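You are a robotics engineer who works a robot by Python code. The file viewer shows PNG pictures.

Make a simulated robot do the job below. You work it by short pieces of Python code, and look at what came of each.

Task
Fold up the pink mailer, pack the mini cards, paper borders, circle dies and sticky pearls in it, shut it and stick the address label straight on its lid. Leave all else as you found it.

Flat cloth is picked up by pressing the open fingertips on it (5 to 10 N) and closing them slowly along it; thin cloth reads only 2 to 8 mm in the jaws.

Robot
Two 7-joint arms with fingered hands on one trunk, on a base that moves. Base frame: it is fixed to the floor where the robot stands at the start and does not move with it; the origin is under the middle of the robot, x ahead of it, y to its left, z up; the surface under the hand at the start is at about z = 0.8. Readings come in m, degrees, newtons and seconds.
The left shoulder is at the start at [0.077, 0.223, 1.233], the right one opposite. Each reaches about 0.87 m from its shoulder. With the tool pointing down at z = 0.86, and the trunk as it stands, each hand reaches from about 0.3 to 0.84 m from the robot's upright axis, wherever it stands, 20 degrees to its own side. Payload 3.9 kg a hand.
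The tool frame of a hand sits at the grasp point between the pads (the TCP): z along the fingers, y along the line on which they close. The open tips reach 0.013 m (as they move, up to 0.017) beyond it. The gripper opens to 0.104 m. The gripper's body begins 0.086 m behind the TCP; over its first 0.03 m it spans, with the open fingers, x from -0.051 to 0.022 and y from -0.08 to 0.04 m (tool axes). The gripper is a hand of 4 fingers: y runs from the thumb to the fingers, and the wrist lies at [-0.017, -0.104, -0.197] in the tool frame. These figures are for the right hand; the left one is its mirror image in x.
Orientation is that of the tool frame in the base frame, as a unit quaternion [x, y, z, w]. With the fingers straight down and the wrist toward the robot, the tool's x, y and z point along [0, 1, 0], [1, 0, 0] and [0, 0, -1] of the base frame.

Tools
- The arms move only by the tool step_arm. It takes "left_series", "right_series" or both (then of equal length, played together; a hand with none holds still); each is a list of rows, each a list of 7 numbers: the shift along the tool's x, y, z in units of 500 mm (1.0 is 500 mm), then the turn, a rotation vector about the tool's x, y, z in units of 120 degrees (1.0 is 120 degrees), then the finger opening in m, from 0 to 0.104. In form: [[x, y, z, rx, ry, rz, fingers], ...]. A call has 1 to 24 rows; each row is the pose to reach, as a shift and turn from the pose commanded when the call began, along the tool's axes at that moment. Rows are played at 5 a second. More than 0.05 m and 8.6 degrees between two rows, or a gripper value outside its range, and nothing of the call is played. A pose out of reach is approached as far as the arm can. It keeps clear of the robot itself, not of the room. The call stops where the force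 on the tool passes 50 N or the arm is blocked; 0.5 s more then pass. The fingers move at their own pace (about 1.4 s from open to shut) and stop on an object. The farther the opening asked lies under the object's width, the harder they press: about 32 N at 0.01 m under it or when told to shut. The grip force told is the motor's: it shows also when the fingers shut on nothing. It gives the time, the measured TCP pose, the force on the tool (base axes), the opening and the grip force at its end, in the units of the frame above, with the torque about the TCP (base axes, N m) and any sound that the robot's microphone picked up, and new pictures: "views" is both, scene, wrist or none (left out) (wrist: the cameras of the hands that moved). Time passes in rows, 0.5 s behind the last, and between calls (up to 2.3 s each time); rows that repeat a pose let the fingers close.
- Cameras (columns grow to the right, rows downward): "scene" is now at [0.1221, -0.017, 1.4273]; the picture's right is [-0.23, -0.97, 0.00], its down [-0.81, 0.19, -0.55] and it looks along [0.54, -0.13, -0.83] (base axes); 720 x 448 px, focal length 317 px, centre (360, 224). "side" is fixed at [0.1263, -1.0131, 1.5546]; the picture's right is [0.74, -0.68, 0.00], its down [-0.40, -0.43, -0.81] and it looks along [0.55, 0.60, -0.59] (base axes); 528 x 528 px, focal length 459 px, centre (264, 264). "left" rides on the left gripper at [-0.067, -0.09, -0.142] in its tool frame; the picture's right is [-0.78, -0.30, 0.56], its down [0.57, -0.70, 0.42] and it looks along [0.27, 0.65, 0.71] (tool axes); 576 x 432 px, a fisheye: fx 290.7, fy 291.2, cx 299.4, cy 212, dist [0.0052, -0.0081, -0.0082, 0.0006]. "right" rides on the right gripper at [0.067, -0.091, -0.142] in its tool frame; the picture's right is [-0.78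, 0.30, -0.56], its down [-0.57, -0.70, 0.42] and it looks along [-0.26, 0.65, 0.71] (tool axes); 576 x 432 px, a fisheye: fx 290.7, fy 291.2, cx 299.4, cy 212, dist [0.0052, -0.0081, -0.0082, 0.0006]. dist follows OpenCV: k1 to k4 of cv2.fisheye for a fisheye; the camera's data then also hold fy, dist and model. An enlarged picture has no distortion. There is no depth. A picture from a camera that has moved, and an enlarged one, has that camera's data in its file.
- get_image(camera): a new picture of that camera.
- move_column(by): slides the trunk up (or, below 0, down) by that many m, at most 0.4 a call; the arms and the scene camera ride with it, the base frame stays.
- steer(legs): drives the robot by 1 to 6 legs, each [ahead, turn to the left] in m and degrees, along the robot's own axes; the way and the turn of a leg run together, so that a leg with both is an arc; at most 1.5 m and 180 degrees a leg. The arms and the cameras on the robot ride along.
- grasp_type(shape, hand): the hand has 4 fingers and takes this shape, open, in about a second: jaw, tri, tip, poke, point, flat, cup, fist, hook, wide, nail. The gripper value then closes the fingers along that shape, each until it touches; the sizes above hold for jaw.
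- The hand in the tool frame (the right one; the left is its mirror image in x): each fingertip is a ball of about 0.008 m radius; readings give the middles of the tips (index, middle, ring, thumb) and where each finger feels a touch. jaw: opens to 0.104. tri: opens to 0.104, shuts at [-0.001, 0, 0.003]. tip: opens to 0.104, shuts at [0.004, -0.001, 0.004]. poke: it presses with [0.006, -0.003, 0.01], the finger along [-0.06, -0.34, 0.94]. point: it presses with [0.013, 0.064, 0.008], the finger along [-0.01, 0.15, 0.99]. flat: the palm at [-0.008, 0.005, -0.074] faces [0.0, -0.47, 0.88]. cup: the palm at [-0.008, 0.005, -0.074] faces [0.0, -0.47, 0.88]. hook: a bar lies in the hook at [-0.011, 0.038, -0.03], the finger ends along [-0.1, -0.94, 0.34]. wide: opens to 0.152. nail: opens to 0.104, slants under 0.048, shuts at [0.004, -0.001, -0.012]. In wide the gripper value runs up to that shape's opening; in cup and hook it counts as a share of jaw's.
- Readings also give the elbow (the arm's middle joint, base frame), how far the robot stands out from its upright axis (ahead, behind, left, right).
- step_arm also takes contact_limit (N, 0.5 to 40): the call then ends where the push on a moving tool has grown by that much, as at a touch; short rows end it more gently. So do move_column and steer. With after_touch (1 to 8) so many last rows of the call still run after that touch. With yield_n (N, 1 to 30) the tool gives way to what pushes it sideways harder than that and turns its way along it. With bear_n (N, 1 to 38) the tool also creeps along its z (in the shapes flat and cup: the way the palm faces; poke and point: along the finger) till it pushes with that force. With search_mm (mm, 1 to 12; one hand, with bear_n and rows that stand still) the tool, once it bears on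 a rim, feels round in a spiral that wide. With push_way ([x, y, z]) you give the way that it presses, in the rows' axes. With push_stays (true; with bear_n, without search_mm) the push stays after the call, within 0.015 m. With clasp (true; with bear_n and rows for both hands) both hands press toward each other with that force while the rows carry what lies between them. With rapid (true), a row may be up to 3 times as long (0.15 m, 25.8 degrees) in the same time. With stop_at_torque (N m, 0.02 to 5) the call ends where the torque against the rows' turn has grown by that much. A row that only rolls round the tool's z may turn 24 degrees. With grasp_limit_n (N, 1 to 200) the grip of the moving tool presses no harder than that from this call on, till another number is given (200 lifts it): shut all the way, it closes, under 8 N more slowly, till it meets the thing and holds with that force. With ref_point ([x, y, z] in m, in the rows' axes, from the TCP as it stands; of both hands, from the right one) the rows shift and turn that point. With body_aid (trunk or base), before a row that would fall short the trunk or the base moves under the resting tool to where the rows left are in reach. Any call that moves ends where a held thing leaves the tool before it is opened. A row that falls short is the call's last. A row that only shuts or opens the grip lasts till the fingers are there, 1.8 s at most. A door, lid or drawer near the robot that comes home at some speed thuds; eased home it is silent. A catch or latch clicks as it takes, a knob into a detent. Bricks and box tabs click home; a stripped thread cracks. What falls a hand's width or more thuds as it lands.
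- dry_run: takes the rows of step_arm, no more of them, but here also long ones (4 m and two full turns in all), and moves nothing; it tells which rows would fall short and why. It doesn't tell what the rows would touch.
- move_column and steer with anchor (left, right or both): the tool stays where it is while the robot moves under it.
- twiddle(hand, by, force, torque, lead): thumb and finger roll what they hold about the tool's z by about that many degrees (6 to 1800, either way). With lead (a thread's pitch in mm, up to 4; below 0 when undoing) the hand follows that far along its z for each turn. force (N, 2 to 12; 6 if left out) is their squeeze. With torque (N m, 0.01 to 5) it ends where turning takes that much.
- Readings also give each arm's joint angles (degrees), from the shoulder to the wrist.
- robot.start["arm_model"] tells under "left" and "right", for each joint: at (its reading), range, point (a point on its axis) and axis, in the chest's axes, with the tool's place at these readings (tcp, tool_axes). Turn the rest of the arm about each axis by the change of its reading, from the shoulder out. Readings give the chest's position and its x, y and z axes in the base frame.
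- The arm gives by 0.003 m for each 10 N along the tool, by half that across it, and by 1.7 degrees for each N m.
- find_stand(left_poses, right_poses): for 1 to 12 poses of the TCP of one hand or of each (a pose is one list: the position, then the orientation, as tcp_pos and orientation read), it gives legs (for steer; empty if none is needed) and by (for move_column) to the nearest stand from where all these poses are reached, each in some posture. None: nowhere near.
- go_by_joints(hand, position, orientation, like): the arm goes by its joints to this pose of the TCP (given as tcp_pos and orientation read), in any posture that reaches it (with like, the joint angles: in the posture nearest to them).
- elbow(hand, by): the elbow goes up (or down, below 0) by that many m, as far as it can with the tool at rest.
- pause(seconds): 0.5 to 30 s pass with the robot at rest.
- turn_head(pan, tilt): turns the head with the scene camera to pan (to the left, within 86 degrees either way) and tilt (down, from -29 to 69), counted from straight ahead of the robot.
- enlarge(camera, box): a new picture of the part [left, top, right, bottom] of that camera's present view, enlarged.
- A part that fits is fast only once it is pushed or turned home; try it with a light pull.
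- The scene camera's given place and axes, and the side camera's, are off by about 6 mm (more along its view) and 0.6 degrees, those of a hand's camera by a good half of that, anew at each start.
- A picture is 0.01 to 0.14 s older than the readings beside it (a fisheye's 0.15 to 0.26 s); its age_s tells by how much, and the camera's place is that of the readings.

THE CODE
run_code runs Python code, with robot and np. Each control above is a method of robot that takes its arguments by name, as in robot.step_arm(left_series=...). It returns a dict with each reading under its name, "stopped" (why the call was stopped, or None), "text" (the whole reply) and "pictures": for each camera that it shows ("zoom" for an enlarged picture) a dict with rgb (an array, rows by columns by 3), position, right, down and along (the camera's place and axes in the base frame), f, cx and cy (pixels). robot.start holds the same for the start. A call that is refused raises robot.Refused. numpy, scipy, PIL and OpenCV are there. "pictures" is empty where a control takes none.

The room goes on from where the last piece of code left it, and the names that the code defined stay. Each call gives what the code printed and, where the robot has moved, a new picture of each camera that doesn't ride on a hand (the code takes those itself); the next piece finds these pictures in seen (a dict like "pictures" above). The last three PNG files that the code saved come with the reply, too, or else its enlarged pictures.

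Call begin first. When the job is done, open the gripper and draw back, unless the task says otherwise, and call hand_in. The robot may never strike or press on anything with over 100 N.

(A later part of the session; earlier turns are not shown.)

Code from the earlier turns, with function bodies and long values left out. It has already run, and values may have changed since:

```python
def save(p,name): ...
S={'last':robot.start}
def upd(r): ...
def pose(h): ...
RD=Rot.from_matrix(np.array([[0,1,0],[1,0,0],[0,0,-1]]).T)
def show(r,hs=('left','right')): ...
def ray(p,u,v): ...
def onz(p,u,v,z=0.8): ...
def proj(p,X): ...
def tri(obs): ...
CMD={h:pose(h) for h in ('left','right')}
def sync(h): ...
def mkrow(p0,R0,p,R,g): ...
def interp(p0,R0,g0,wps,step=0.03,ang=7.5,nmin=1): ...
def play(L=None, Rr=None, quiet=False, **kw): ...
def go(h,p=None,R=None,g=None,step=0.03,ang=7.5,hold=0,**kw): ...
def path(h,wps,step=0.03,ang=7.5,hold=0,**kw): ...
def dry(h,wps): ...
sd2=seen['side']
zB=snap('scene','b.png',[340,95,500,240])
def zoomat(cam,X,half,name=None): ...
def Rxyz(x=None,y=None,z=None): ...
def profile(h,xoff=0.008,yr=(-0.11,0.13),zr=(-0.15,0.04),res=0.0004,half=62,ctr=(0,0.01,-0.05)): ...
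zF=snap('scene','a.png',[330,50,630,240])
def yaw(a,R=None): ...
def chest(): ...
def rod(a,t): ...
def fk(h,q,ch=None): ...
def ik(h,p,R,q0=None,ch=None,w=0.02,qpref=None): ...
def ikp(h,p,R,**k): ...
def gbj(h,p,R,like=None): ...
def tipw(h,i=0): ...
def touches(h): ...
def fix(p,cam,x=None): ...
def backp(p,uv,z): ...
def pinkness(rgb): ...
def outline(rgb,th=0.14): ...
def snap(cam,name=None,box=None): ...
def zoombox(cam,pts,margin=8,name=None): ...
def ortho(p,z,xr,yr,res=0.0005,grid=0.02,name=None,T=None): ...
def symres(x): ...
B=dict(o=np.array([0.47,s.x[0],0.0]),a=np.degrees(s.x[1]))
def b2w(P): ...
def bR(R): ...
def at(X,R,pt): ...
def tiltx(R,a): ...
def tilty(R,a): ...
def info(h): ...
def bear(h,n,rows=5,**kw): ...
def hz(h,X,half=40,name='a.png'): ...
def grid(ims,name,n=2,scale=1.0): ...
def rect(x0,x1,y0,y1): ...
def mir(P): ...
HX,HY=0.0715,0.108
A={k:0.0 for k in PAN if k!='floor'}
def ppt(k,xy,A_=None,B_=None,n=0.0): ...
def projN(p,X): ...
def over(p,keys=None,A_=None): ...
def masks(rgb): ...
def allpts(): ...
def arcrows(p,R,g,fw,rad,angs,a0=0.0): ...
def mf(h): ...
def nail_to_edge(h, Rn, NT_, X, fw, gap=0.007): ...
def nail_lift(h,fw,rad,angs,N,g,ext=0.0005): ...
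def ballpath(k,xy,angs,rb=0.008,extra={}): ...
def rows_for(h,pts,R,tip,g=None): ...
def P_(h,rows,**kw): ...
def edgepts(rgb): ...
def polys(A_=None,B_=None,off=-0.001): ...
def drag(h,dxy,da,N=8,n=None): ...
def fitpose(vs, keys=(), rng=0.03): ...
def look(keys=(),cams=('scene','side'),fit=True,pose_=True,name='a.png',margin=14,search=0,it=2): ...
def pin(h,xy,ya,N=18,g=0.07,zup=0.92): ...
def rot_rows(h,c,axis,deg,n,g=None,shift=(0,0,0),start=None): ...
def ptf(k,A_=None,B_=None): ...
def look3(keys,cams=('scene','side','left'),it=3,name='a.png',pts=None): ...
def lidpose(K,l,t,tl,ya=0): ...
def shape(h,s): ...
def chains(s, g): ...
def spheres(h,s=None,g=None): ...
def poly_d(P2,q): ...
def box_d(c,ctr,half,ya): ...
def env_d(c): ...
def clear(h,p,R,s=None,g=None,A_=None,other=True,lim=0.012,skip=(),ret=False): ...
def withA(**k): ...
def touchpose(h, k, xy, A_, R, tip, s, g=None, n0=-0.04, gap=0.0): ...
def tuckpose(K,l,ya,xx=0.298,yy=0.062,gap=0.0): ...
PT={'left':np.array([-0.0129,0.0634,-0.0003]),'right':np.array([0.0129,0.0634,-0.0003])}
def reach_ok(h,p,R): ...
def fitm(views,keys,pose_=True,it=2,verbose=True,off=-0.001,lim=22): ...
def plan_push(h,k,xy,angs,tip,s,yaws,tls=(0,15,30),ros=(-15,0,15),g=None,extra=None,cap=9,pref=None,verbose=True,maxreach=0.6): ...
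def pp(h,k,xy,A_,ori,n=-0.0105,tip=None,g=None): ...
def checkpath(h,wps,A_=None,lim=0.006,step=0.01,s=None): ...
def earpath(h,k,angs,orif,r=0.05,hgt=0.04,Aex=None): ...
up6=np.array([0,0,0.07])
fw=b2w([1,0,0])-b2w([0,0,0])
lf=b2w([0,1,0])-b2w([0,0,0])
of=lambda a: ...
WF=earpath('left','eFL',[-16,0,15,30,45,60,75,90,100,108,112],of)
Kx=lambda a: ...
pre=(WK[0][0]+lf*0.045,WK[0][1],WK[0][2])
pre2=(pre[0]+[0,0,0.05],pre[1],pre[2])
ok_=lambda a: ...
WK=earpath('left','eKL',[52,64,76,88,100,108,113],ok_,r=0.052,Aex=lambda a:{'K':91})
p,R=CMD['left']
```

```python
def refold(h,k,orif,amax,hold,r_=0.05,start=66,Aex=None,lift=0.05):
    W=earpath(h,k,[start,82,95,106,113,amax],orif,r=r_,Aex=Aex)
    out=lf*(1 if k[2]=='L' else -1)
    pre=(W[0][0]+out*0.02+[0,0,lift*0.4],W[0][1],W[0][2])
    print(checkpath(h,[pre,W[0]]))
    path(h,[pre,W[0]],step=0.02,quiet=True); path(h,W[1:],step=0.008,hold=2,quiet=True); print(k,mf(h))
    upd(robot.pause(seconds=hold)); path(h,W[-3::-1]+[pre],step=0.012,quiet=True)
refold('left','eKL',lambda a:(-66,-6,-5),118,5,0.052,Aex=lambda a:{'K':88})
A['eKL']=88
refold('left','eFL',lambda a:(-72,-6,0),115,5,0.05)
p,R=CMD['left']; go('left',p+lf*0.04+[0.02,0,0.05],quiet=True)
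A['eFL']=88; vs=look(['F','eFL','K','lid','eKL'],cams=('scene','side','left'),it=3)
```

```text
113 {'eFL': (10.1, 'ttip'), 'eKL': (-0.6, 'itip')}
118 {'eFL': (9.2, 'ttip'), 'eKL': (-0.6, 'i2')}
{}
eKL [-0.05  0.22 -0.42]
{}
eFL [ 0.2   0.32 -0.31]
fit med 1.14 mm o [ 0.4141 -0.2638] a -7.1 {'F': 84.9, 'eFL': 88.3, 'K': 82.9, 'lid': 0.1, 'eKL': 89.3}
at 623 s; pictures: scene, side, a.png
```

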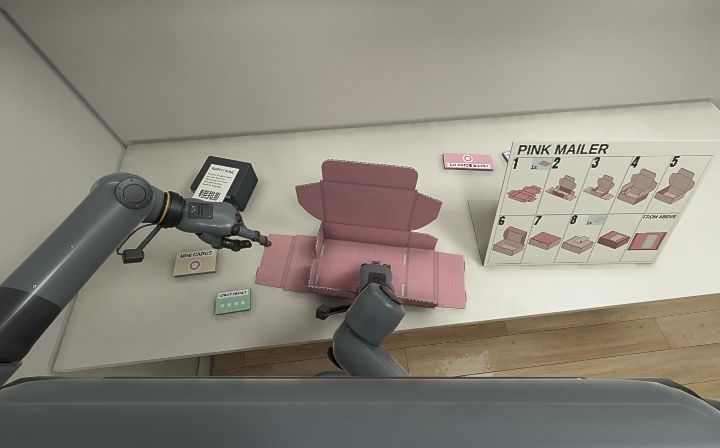

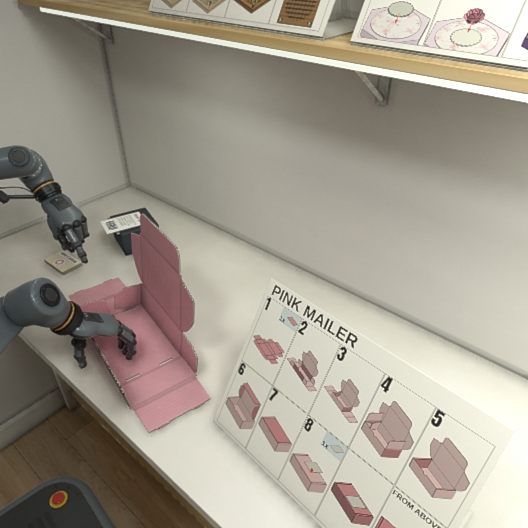

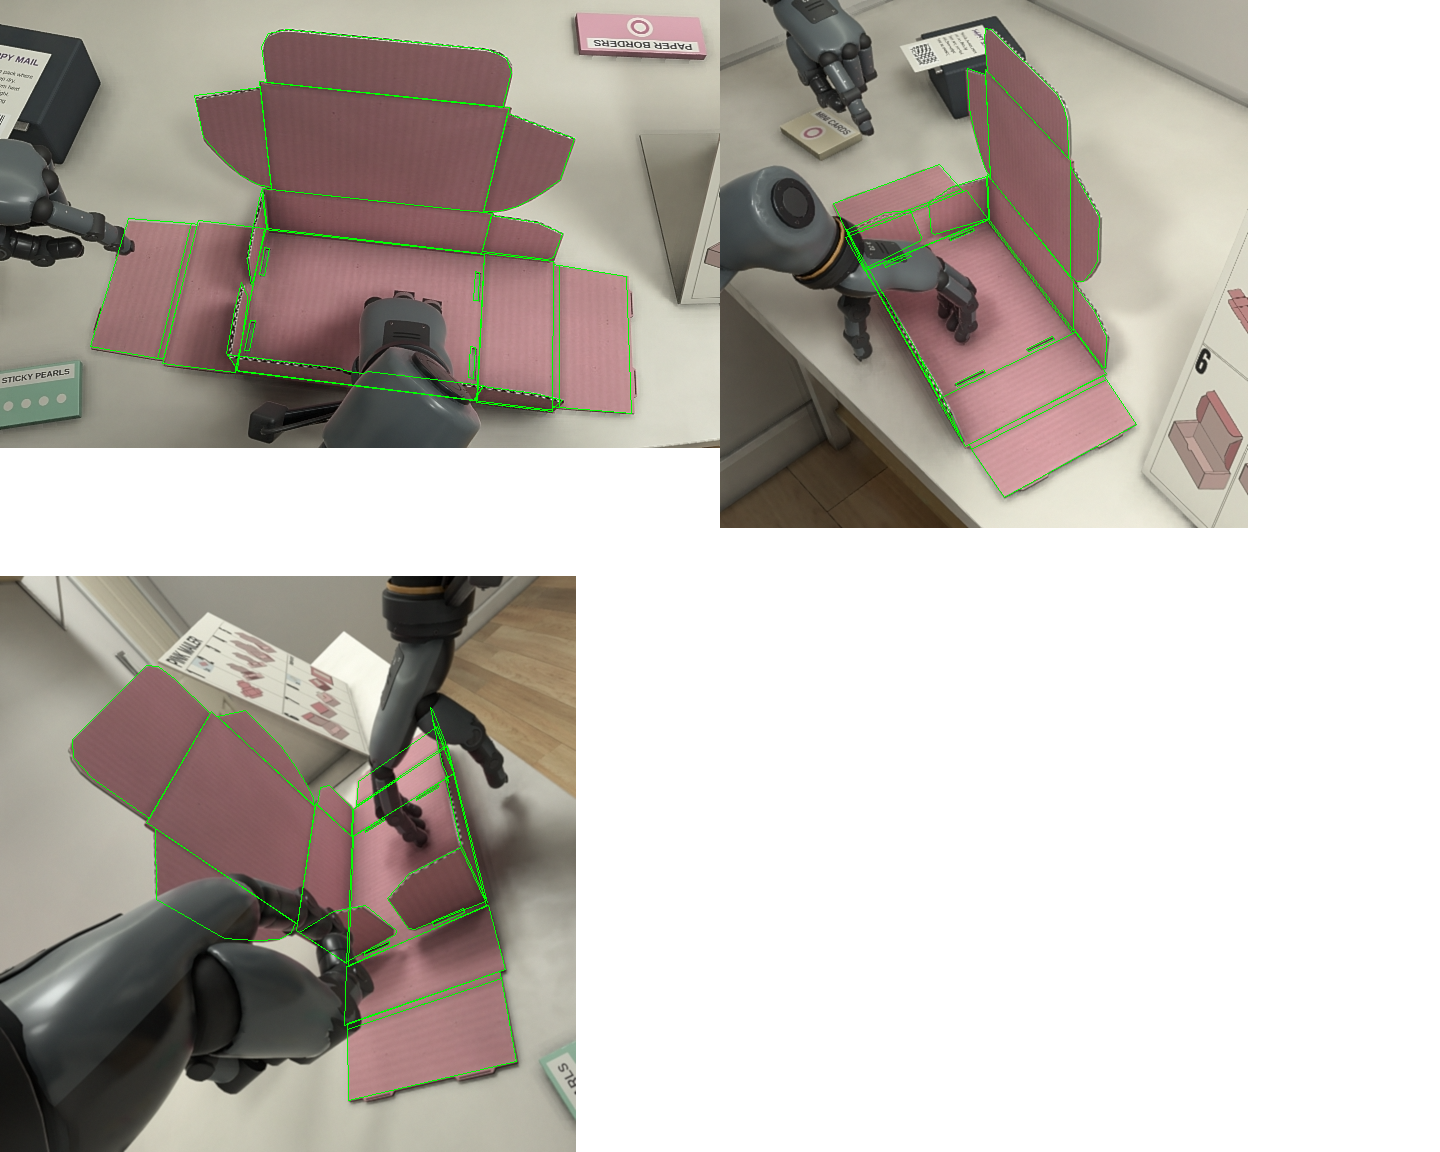

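```python
def frame():
    global fw,lf
    fw=b2w([1,0,0])-b2w([0,0,0]); lf=b2w([0,1,0])-b2w([0,0,0])
frame()
def unpin(h,dz=0.085):
    p,R=CMD[h]; go(h,p+[0,0,0.015],step=0.008,quiet=True); go(h,p+[0,0,dz],step=0.02,quiet=True)
def pin2(h,y,N=16,g=0.07,via=None):
    Rg=tiltx(bR(RD),6); wps=(via or [])+[(b2w([-0.071,y,0.905]),Rg,g),(b2w([-0.071,y,0.832]),Rg,g)]
    print('pin path',checkpath(h,wps,lim=0.008))
    path(h,wps[:-1],quiet=True,hold=2); path(h,wps[-1:],step=0.015,quiet=True)
    r=go(h,b2w([-0.071,y,0.81]),step=0.003,contact_limit=4,quiet=True)
    r=bear(h,N,rows=8,push_stays=True,quiet=True); info(h)
unpin('right')
wp=[(b2w([-0.07,-0.12,0.92]),bR(yaw(40)),0.07),(b2w([-0.05,-0.2,0.93]),bR(yaw(75)),0.07)]
print(checkpath('right',wp,lim=0.02),dry('right',wp)); path('right',wp)
shape('right','point'); shape('left','jaw')
pin2('left',0.035)
vs=look(['F','K','lid','eFL','eKL'],it=2)
```

```text
{} every row is in reach
right fingertips at the last pose, as now bent (base frame): [[0.346, -0.412, 0.918], [0.367, -0.42, 0.918], [0.387, -0.428, 0.92], [0.324, -0.497, 0.92]]
t 628.0 stopped: None
  right p [0.3411, -0.4551, 0.923] q [0.192, 0.981, -0.004, -0.013] F [-0.3, 0.1, 0.6] open 0.0697 grip 0.1
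right point 0.0 [[0.0133, 0.0657, -0.0018], [-0.0104, -0.0076, -0.0494], [-0.0296, -0.0101, -0.0569], [0.0207, 0.0317, -0.0257]]
left jaw 0.0916 [[-0.012, 0.0591, 0.0036], [0.0111, 0.0503, 0.005], [0.0338, 0.0508, 0.0019], [-0.0016, -0.0517, 0.0037]]
pin path {}
left tcp [ 0.3501 -0.2213  0.8175] F [-1.4, 1.0, 18.0] mean [-0.47, 0.86, 13.91] open 0.0682 touch [[-0.015, 0.0466, 0.0119], [0.011, 0.041, 0.0131], None, None]
   tips w [[0.3903, -0.2371, 0.81], [0.3923, -0.2157, 0.8106], [0.3964, -0.1942, 0.8147], [0.306, -0.2156, 0.8179]] q [-21.0, 13.4, -50.6, 109.9, -29.1, -61.4, 45.2]
fit med 1.06 mm o [ 0.4129 -0.2647] a -6.9 {'F': 85.2, 'K': 82.5, 'lid': 0.7, 'eFL': 89.6, 'eKL': 88.8}
at 640 s; pictures: scene, side, a.png
```

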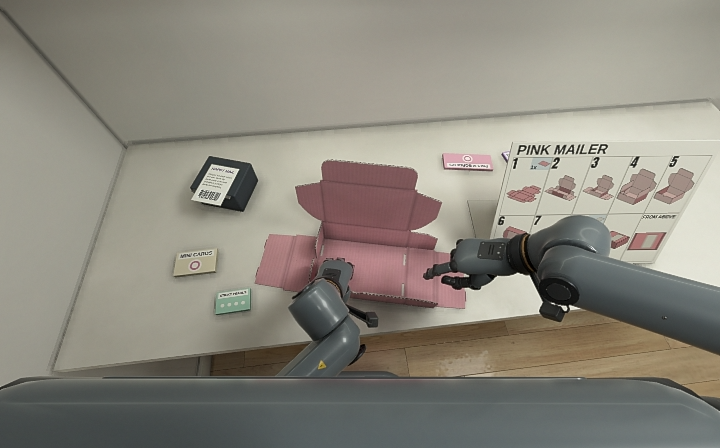

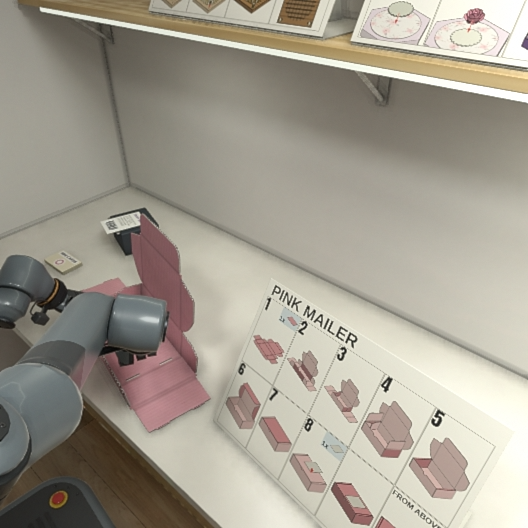

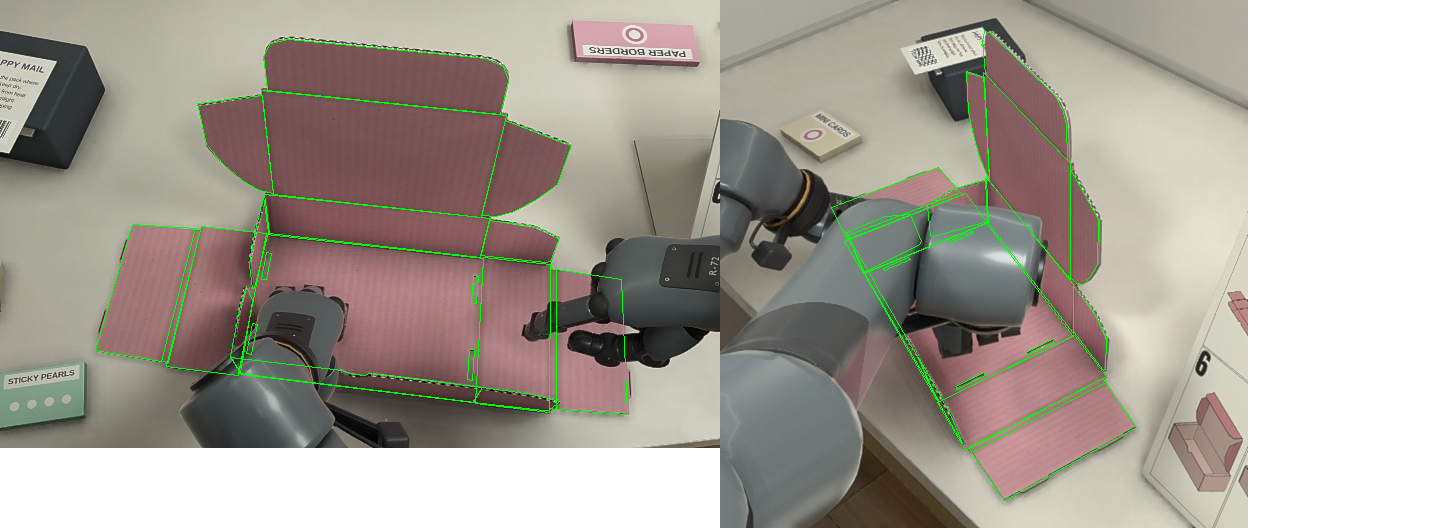

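```python
frame(); print(S['last']['right_joint angles'])
ofR=lambda a:(85-max(0,a)*0.13,-6,-6+max(0,a)*0.08)
WF=earpath('right','eFR',[-16,0,15,30,45,60,75,90,100,108,115],ofR)
pre=(WF[0][0]+up6,WF[0][1],WF[0][2])
print(checkpath('right',[pre,WF[0]],lim=0.01)); print(dry('right',[pre]+WF))
okR=lambda a:(62+max(0,a)*0.05,-6,10-max(0,a)*0.05)
Kx=lambda a:{'K':float(np.interp(a,[-16,0,25,90],[82.5,84,91,89]))}
WK=earpath('right','eKR',[-18,0,15,30,45,60,75,90,100,108,113,118],okR,r=0.052,Aex=Kx)
preK=(WK[0][0]-lf*0.04,WK[0][1],WK[0][2]); preK2=(preK[0]-fw*0.07-lf*0.005,preK[1],preK[2])
for w in (preK2,preK,WK[0],WK[3]): print(clear('right',*w[:2],lim=0.09).get('sheet'),clear('right',*w[:2],lim=0.012))
```

```text
[-7.8, 86.0, -35.5, 139.5, 67.7, -32.3, -21.7]
{}
every row is in reach
right fingertips at the last pose, as now bent (base frame): [[0.375, -0.355, 0.838], [0.366, -0.434, 0.885], [0.382, -0.446, 0.889], [0.355, -0.384, 0.861]]
-18 {'eKR': (-1.0, 'i2'), 'sheet': (-11.2, 'palm')}
0 {'eKR': (-0.1, 'i2'), 'sheet': (-1.4, 'palm')}
113 {'eKR': (-0.7, 'i2'), 'dR': (11.4, 'r0')}
118 {'eKR': (-0.8, 'i2'), 'dR': (9.5, 'r0')}
(12.1, 'r2') {}
(-15.0, 'palm') {'sheet': (-15.0, 'palm')}
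(-11.2, 'palm') {'eKR': (7.5, 'ttip'), 'sheet': (-11.2, 'palm')}
(26.0, 'palm') {}
at 640 s; pictures: scene, side
```

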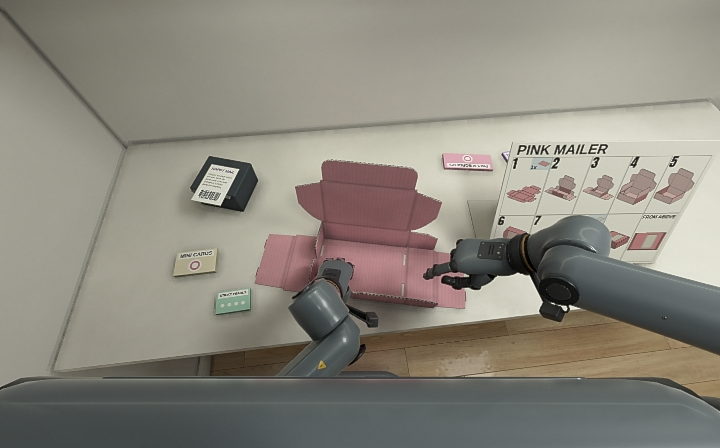

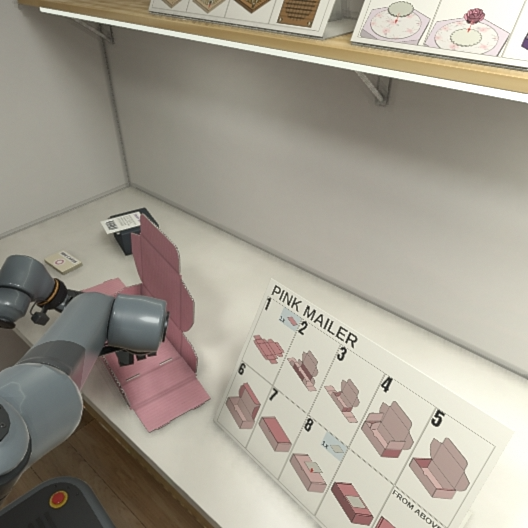

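```python
r=path('right',[pre,WF[0]],step=0.02,quiet=True)
r=path('right',WF[1:],step=0.008,hold=2); info('right')
A['eFR']=117; vs=look(['F','eFR'],cams=('scene','side','left'),it=2,name='b.png')
upd(robot.pause(seconds=6))
r=path('right',WF[-3:3:-1],step=0.012,quiet=True)
p,R=CMD['right']; go('right',p-lf*0.02+[-0.01,0,0.06],quiet=True)
A['eFR']=88; vs=look(['F','eFR','K'],cams=('scene','side','right'),it=3)
s1=snap('scene',None,[440,120,640,290]); s2=fix(sd2,'side'); s3=fix(zB,'scene'); s4=fix(zF,'scene')
print('TL',tri([(s3,192,180),(s2,271,279)]),'TR',tri([(s3,466,1),(s2,514,433)]))
print('BL',onz(s2,214,425,0.802),onz(s4,672,335,0.802),'foot back',onz(s4,616,167,0.802),'BR',onz(s3,520,258,0.802))
```

```text
t 647.5 stopped: None
  right p [0.3576, -0.4161, 0.8307] q [0.232, 0.971, 0.053, -0.024] F [0.6, -0.7, 0.1] open 0.0 grip 0.1
right tcp [ 0.3576 -0.4161  0.8307] F [0.6, -0.7, 0.1] mean [0.03, -0.7, 0.23] open 0.0 touch [[0.0179, 0.0688, 0.0061], None, None, None]
   tips w [[0.3744, -0.3541, 0.8375], [0.3653, -0.4334, 0.8848], [0.381, -0.445, 0.8883], [0.3546, -0.3843, 0.8605]] q [-4.0, 65.1, -45.8, 122.4, 61.6, -29.7, -26.2]
fit med 1.26 mm o [ 0.4128 -0.2639] a -6.8 {'F': 87.1, 'eFR': 117.3}
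fit med 1.22 mm o [ 0.4133 -0.2645] a -6.9 {'F': 85.2, 'eFR': 90.7, 'K': 82.6}
TL (array([ 0.5714, -0.5542,  1.0626]), [6.60924747913069e-05, 6.609247479109268e-05]) TR (array([ 0.5792, -0.9745,  1.0633]), [0.000507525178954569, 0.0005075251789547987])
BL [ 0.4175 -0.5648  0.802 ] [ 0.4234 -0.5556  0.802 ] foot back [ 0.6125 -0.5525  0.802 ] BR [ 0.4279 -0.9725  0.802 ]
at 657 s; pictures: scene, side, b.png, a.png
```

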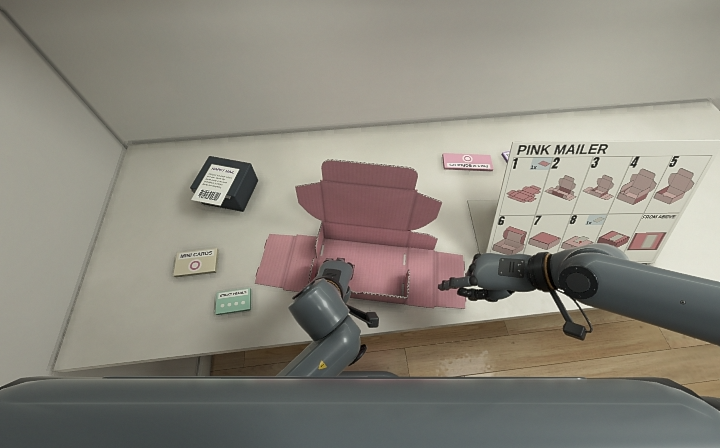

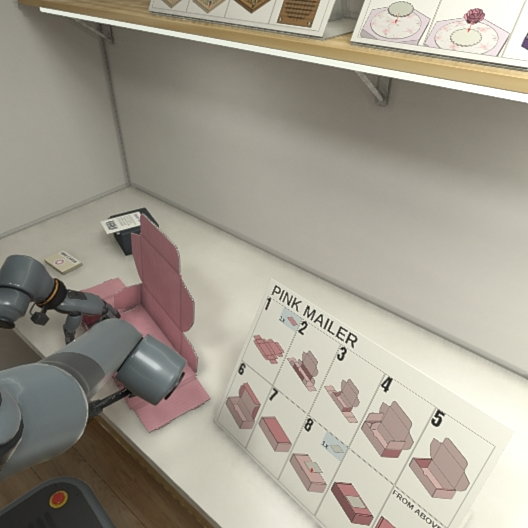

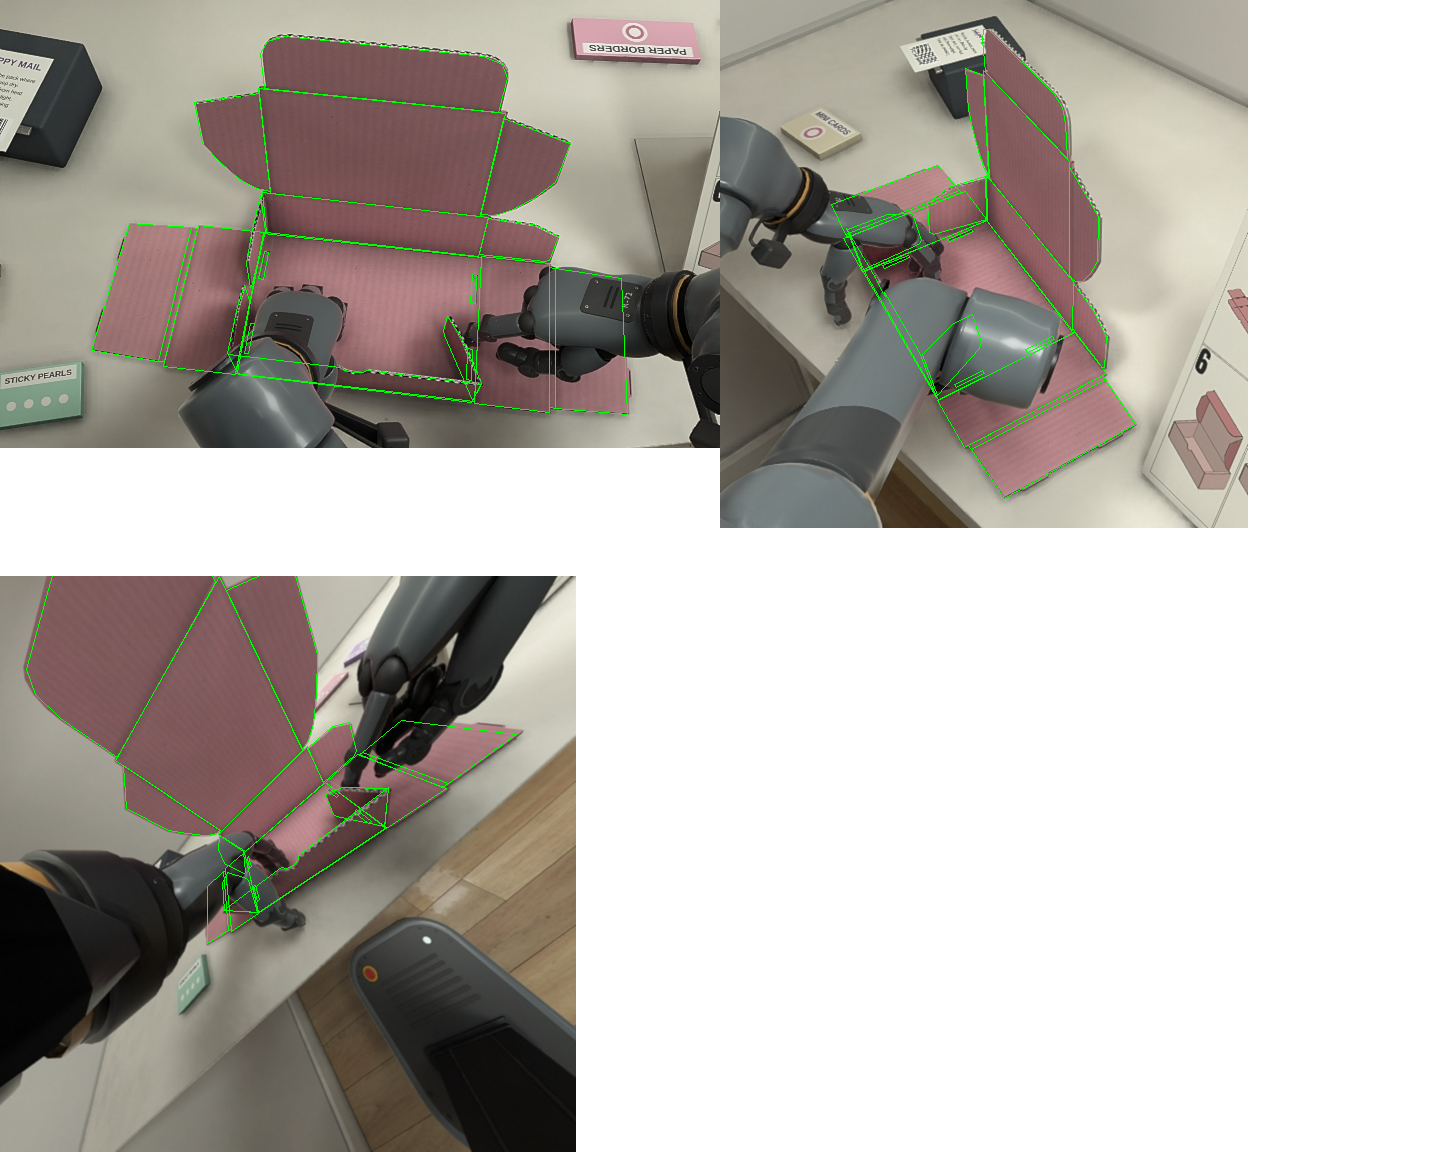

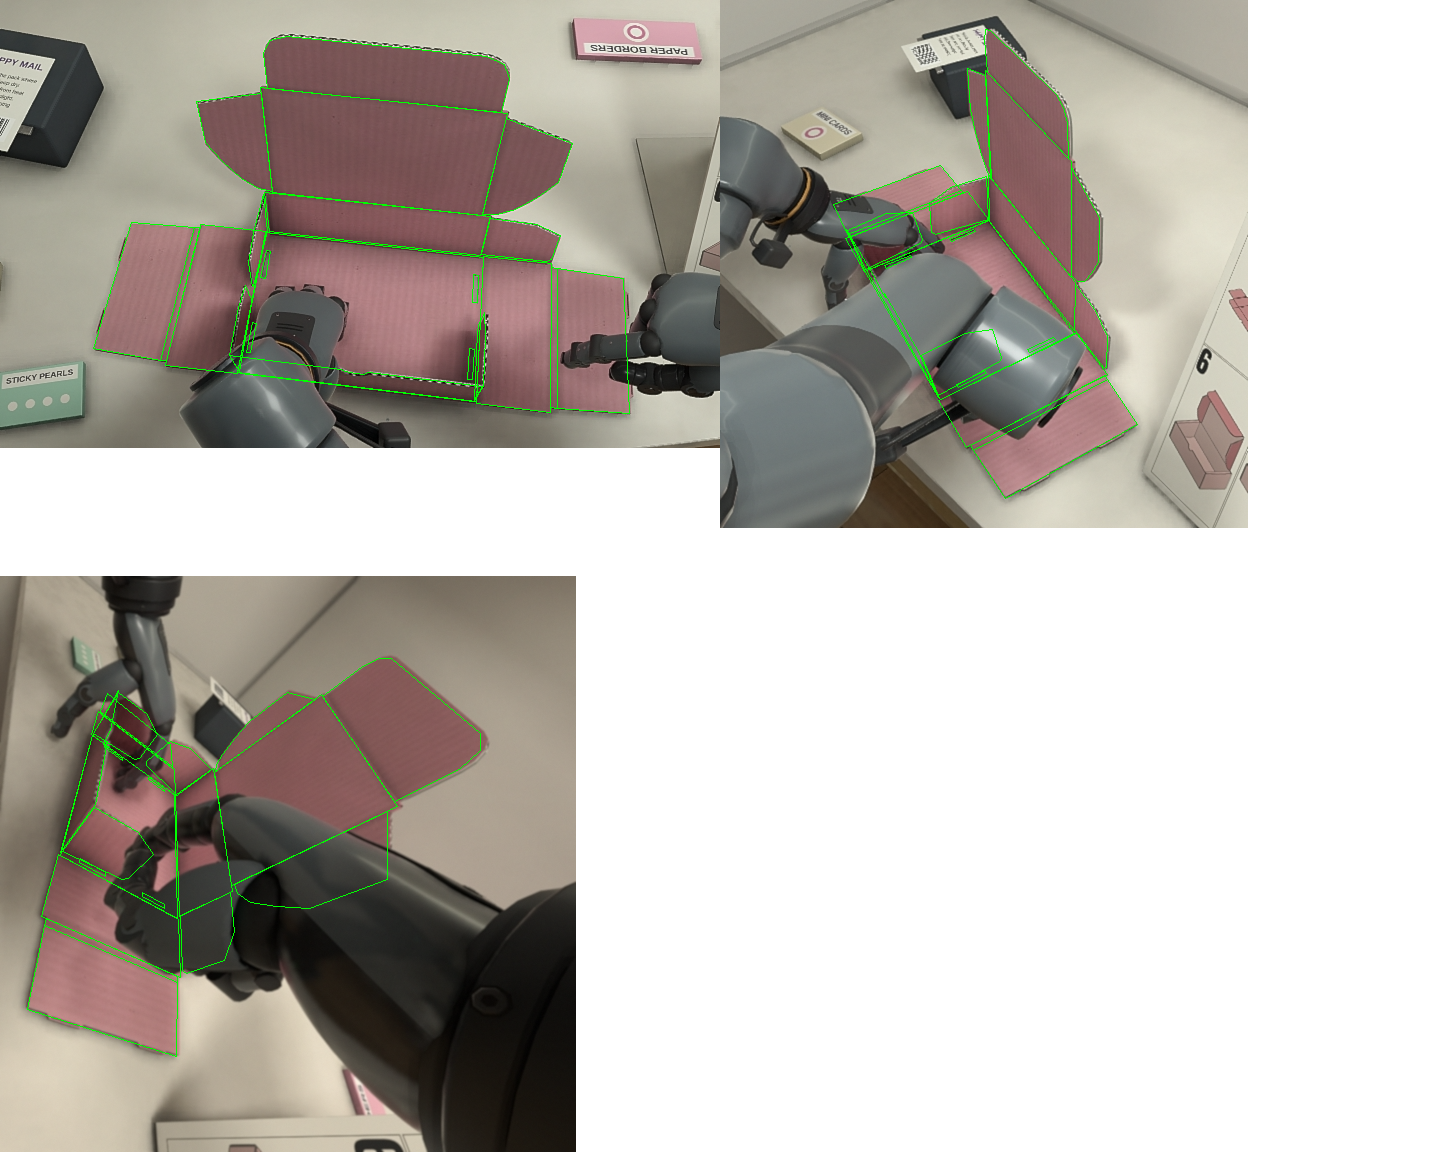

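```python
_spheres=spheres
def spheres(h,s=None,g=None):
    c,r,n=_spheres(h,s,g); return np.vstack([c,[[0.017 if h=='left' else -0.017,-0.104,-0.197]]]),np.r_[r,0.07],n+['wristH']
WK=plan_push('right','eKR',(HX+0.04,-0.157),[-16,0,20,40,60,80,100,118],PT['right'],'point',[0,15,30,45,60],tls=(-10,5,20,35),ros=(-15,0,15,30),extra=Kx,cap=12)
for w in WK: print(clear('right',*w[:2],lim=0.09).get('sheet'),end=' ')
```

```text
-16 (0, 5, 15) reach 0.38 {'eKR': (-0.9, 'i2')}
0 (0, 5, 15) reach 0.37 {'eKR': (0.6, 'itip')}
20 (0, 5, 15) reach 0.36 {'eKR': (0.5, 'itip')}
40 (0, 5, 15) reach 0.35 {'eKR': (0.3, 'itip')}
60 (0, 5, 15) reach 0.34 {'eKR': (0.1, 'itip')}
80 (0, 5, 15) reach 0.34 {'eKR': (-0.1, 'itip')}
100 (0, 20, 15) reach 0.34 {'eKR': (-0.3, 'itip')}
118 (0, 20, 15) reach 0.35 {'eKR': (-0.4, 'i2')}
(55.4, 'palm') (58.7, 'r0') (71.1, 'r0') (86.3, 'r0') None None None None
at 657 s; pictures: none, as the robot has not moved
```

```python
okR=lambda a:(3+max(0,a)*0.1,5+max(0,a-60)*0.2,15)
WK=earpath('right','eKR',[-16,0,15,30,45,60,75,90,100,108,113,118],okR,r=0.052,Aex=Kx)
w0=WK[0]; preK=(w0[0]-lf*0.04,w0[1],w0[2]); preK2=(preK[0]-fw*0.05+[0,0,0.05],w0[1],w0[2])
print(checkpath('right',[preK2,preK,w0],lim=0.03)); print(dry('right',[preK2,preK]+WK))
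q=ikp('right',*preK2[:2]); q=ikp('right',*WK[-1][:2]); print(S['last']['right_joint angles'])
```

```text
{'eKR': (4.1, 'ttip'), 'sheet': (18.9, 'r0'), 'dR': (16.0, 'i0')}
every row is in reach
right fingertips at the last pose, as now bent (base frame): [[0.421, -0.356, 0.834], [0.376, -0.401, 0.901], [0.376, -0.42, 0.902], [0.399, -0.36, 0.869]]
right q [  94.   68. -147.  132.  164.   42.  -23.] err 0.004 4.6 margin 0 elbow [ 0.297 -0.673  1.399] wrist [ 0.276 -0.546  1.074]
right q [  1.  57. -54. 127.  20. -56.  65.] err 0.000 0.0 margin 17 elbow [ 0.101 -0.704  1.148] wrist [ 0.327 -0.45   1.066]
[-8.3, 90.9, -38.1, 133.3, 93.8, -21.4, -53.0]
at 657 s; pictures: scene, side
```

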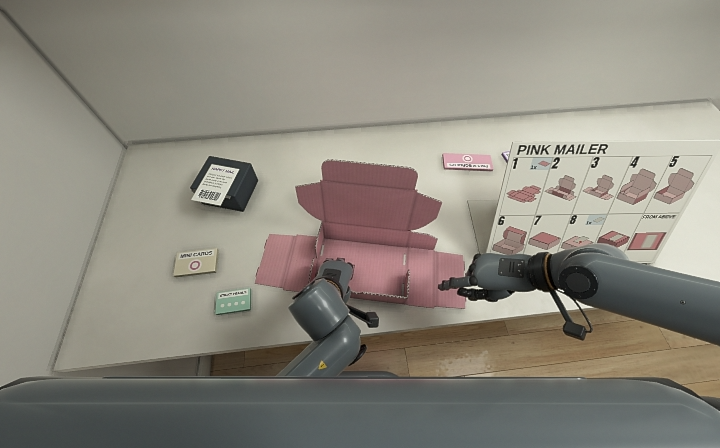

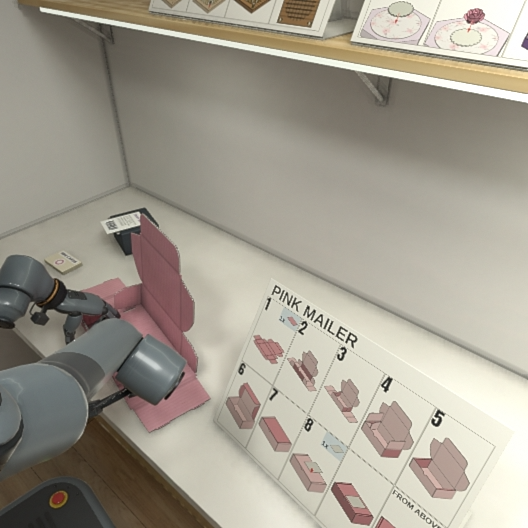

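```python
info('left'); info('right')
print(A, B)
print('preK2',preK2[0], 'preK', preK[0], 'WK0', WK[0][0])
import inspect
```

```text
left tcp [ 0.3488 -0.2199  0.8198] F [-2.8, 0.7, 15.5] mean None open 0.0679 touch [None, [0.0111, 0.0429, 0.0123], None, None]
   tips w [[0.389, -0.2356, 0.8121], [0.3929, -0.2139, 0.8126], [0.3951, -0.1927, 0.8169], [0.3047, -0.2143, 0.8204]] q [-21.0, 13.3, -50.6, 110.0, -29.1, -61.8, 45.1]
right tcp [ 0.3299 -0.4882  0.8919] F [0.4, 0.0, -0.1] mean None open 0.0959 touch None
   tips w [[0.3361, -0.4251, 0.8967], [0.3354, -0.5025, 0.9472], [0.3523, -0.5114, 0.9524], [0.3196, -0.4563, 0.92]] q [-8.3, 90.9, -38.1, 133.3, 93.8, -21.4, -53.0]
{'F': np.float64(85.18878825009536), 'K': np.float64(82.64636546210086), 'lid': np.float64(0.7389282115250603), 'tuck': np.float64(1.9982736395889305), 'eFL': np.float64(89.56470997645515), 'eKL': np.float64(88.75317396710818), 'dL': np.float64(-2.206016096866261), 'SL': 0.0, 'rL': 0.0, 'IL': 0.0, 'eFR': np.float64(90.73435740414799), 'eKR': 0.0, 'dR': np.float64(0.5383543379344254), 'SR': 0.0, 'rR': 0.0, 'IR': 0.0, 'slot0': 0.0, 'slot1': 0.0, 'slot2': 0.0, 'slot3': 0.0, 'roll': 0, 'pitch': 0, 'dz': 0} {'o': array([ 0.4133, -0.2645,  0.    ]), 'a': np.float64(-6.927843716589402)}
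preK2 [ 0.3766 -0.4694  0.8914] preK [ 0.4263 -0.4754  0.8414] WK0 [ 0.431  -0.4356  0.8414]
at 657 s; pictures: none, as the robot has not moved
```

```python
preK2=(preK[0]+np.array([-0.02,0.0,0.05]),preK[1],preK[2])
print(checkpath('right',[preK2,preK,WK[0]],lim=0.02))
r=path('right',[preK2,preK,WK[0]],step=0.02,hold=2)
info('right')
look(fit=False)
```

```text
{'eKR': (4.1, 'ttip'), 'sheet': (18.9, 'r0'), 'dR': (16.0, 'i0')}
t 660.4 stopped: None
  right p [0.4305, -0.4345, 0.8315] q [0.729, 0.67, 0.055, -0.131] F [0.3, 0.4, -1.3] open 0.0959 grip 0.1
right tcp [ 0.4305 -0.4345  0.8315] F [0.3, 0.4, -1.3] mean [0.46, 0.08, 0.02] open 0.0959 touch None
   tips w [[0.4933, -0.4256, 0.8272], [0.4279, -0.4592, 0.8832], [0.4238, -0.4785, 0.8836], [0.4641, -0.425, 0.8578]] q [-16.1, 33.5, -29.4, 115.6, 9.9, -52.3, 46.4]
at 660 s; pictures: scene, side, a.png
```

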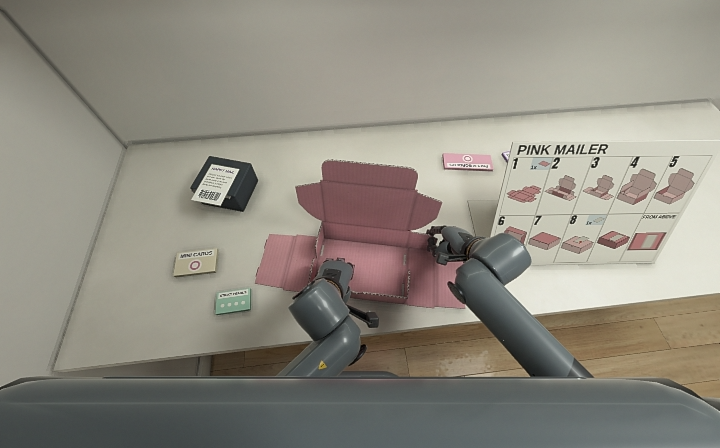

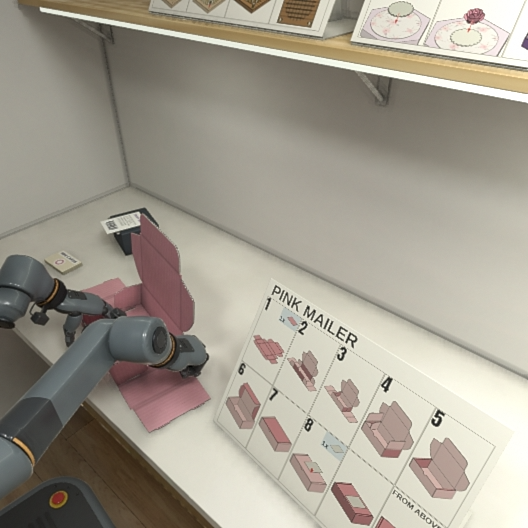

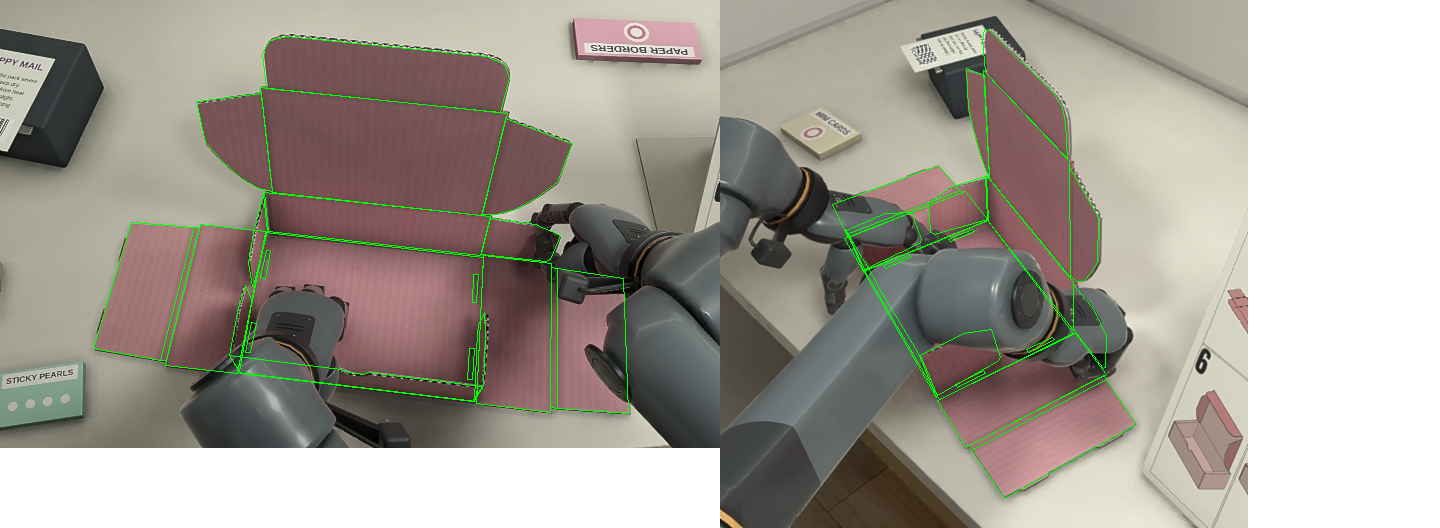

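```python
r=path('right',WK[1:8],step=0.008)
r=path('right',WK[8:],step=0.006,hold=2)
info('right')
upd(robot.pause(seconds=6)); info('right')
vs=look(fit=False,name=None); 
A['eKR']=116; vs=look(['eKR','K'],name='b.png'); print(A['eKR'],A['K'])
path('right',WK[-3:5:-1],step=0.01,hold=3)
A['eKR']=92
vs=look(['eKR','K','eFR'])
```

```text
t 663.9 stopped: None
  right p [0.3556, -0.3992, 0.845] q [0.676, 0.717, 0.008, -0.17] F [1.3, -0.8, -0.2] open 0.0 grip 0.1
t 665.6 stopped: None
  right p [0.3631, -0.3759, 0.8506] q [0.658, 0.725, -0.032, -0.201] F [-0.1, 0.3, 0.4] open 0.096 grip 0.1
right tcp [ 0.3631 -0.3759  0.8506] F [-0.1, 0.3, 0.4] mean [-0.38, -0.62, -0.13] open 0.096 touch [[0.0183, 0.0687, -0.0013], None, None, None]
   tips w [[0.4207, -0.3545, 0.8342], [0.3758, -0.3994, 0.9013], [0.3759, -0.4192, 0.9022], [0.3986, -0.3592, 0.8699]] q [-13.7, 36.3, -36.4, 124.4, 18.5, -67.3, 42.2]
right tcp [ 0.3633 -0.3761  0.8506] F [0.2, -0.9, 0.3] mean [-0.23, -0.5, 0.2] open 0.096 touch [[0.0172, 0.0684, -0.0019], None, None, None]
   tips w [[0.4202, -0.3558, 0.8354], [0.3759, -0.3997, 0.9014], [0.3759, -0.4194, 0.9022], [0.3987, -0.3594, 0.87]] q [-13.7, 36.3, -36.4, 124.4, 18.5, -67.3, 42.2]
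fit med 1.05 mm o [ 0.4135 -0.2646] a -6.9 {'eKR': 115.1, 'K': 87.1}
115.05893768429968 87.05522018492888
t 673.4 stopped: None
  right p [0.3572, -0.4124, 0.8417] q [0.684, 0.713, 0.028, -0.151] F [-0.3, 0.3, -0.4] open 0.096 grip 0.1
fit med 0.97 mm o [ 0.4133 -0.2645] a -6.8 {'eKR': 87.9, 'K': 84.7, 'eFR': 90.1}
at 673 s; pictures: scene, side, b.png, a.png
```

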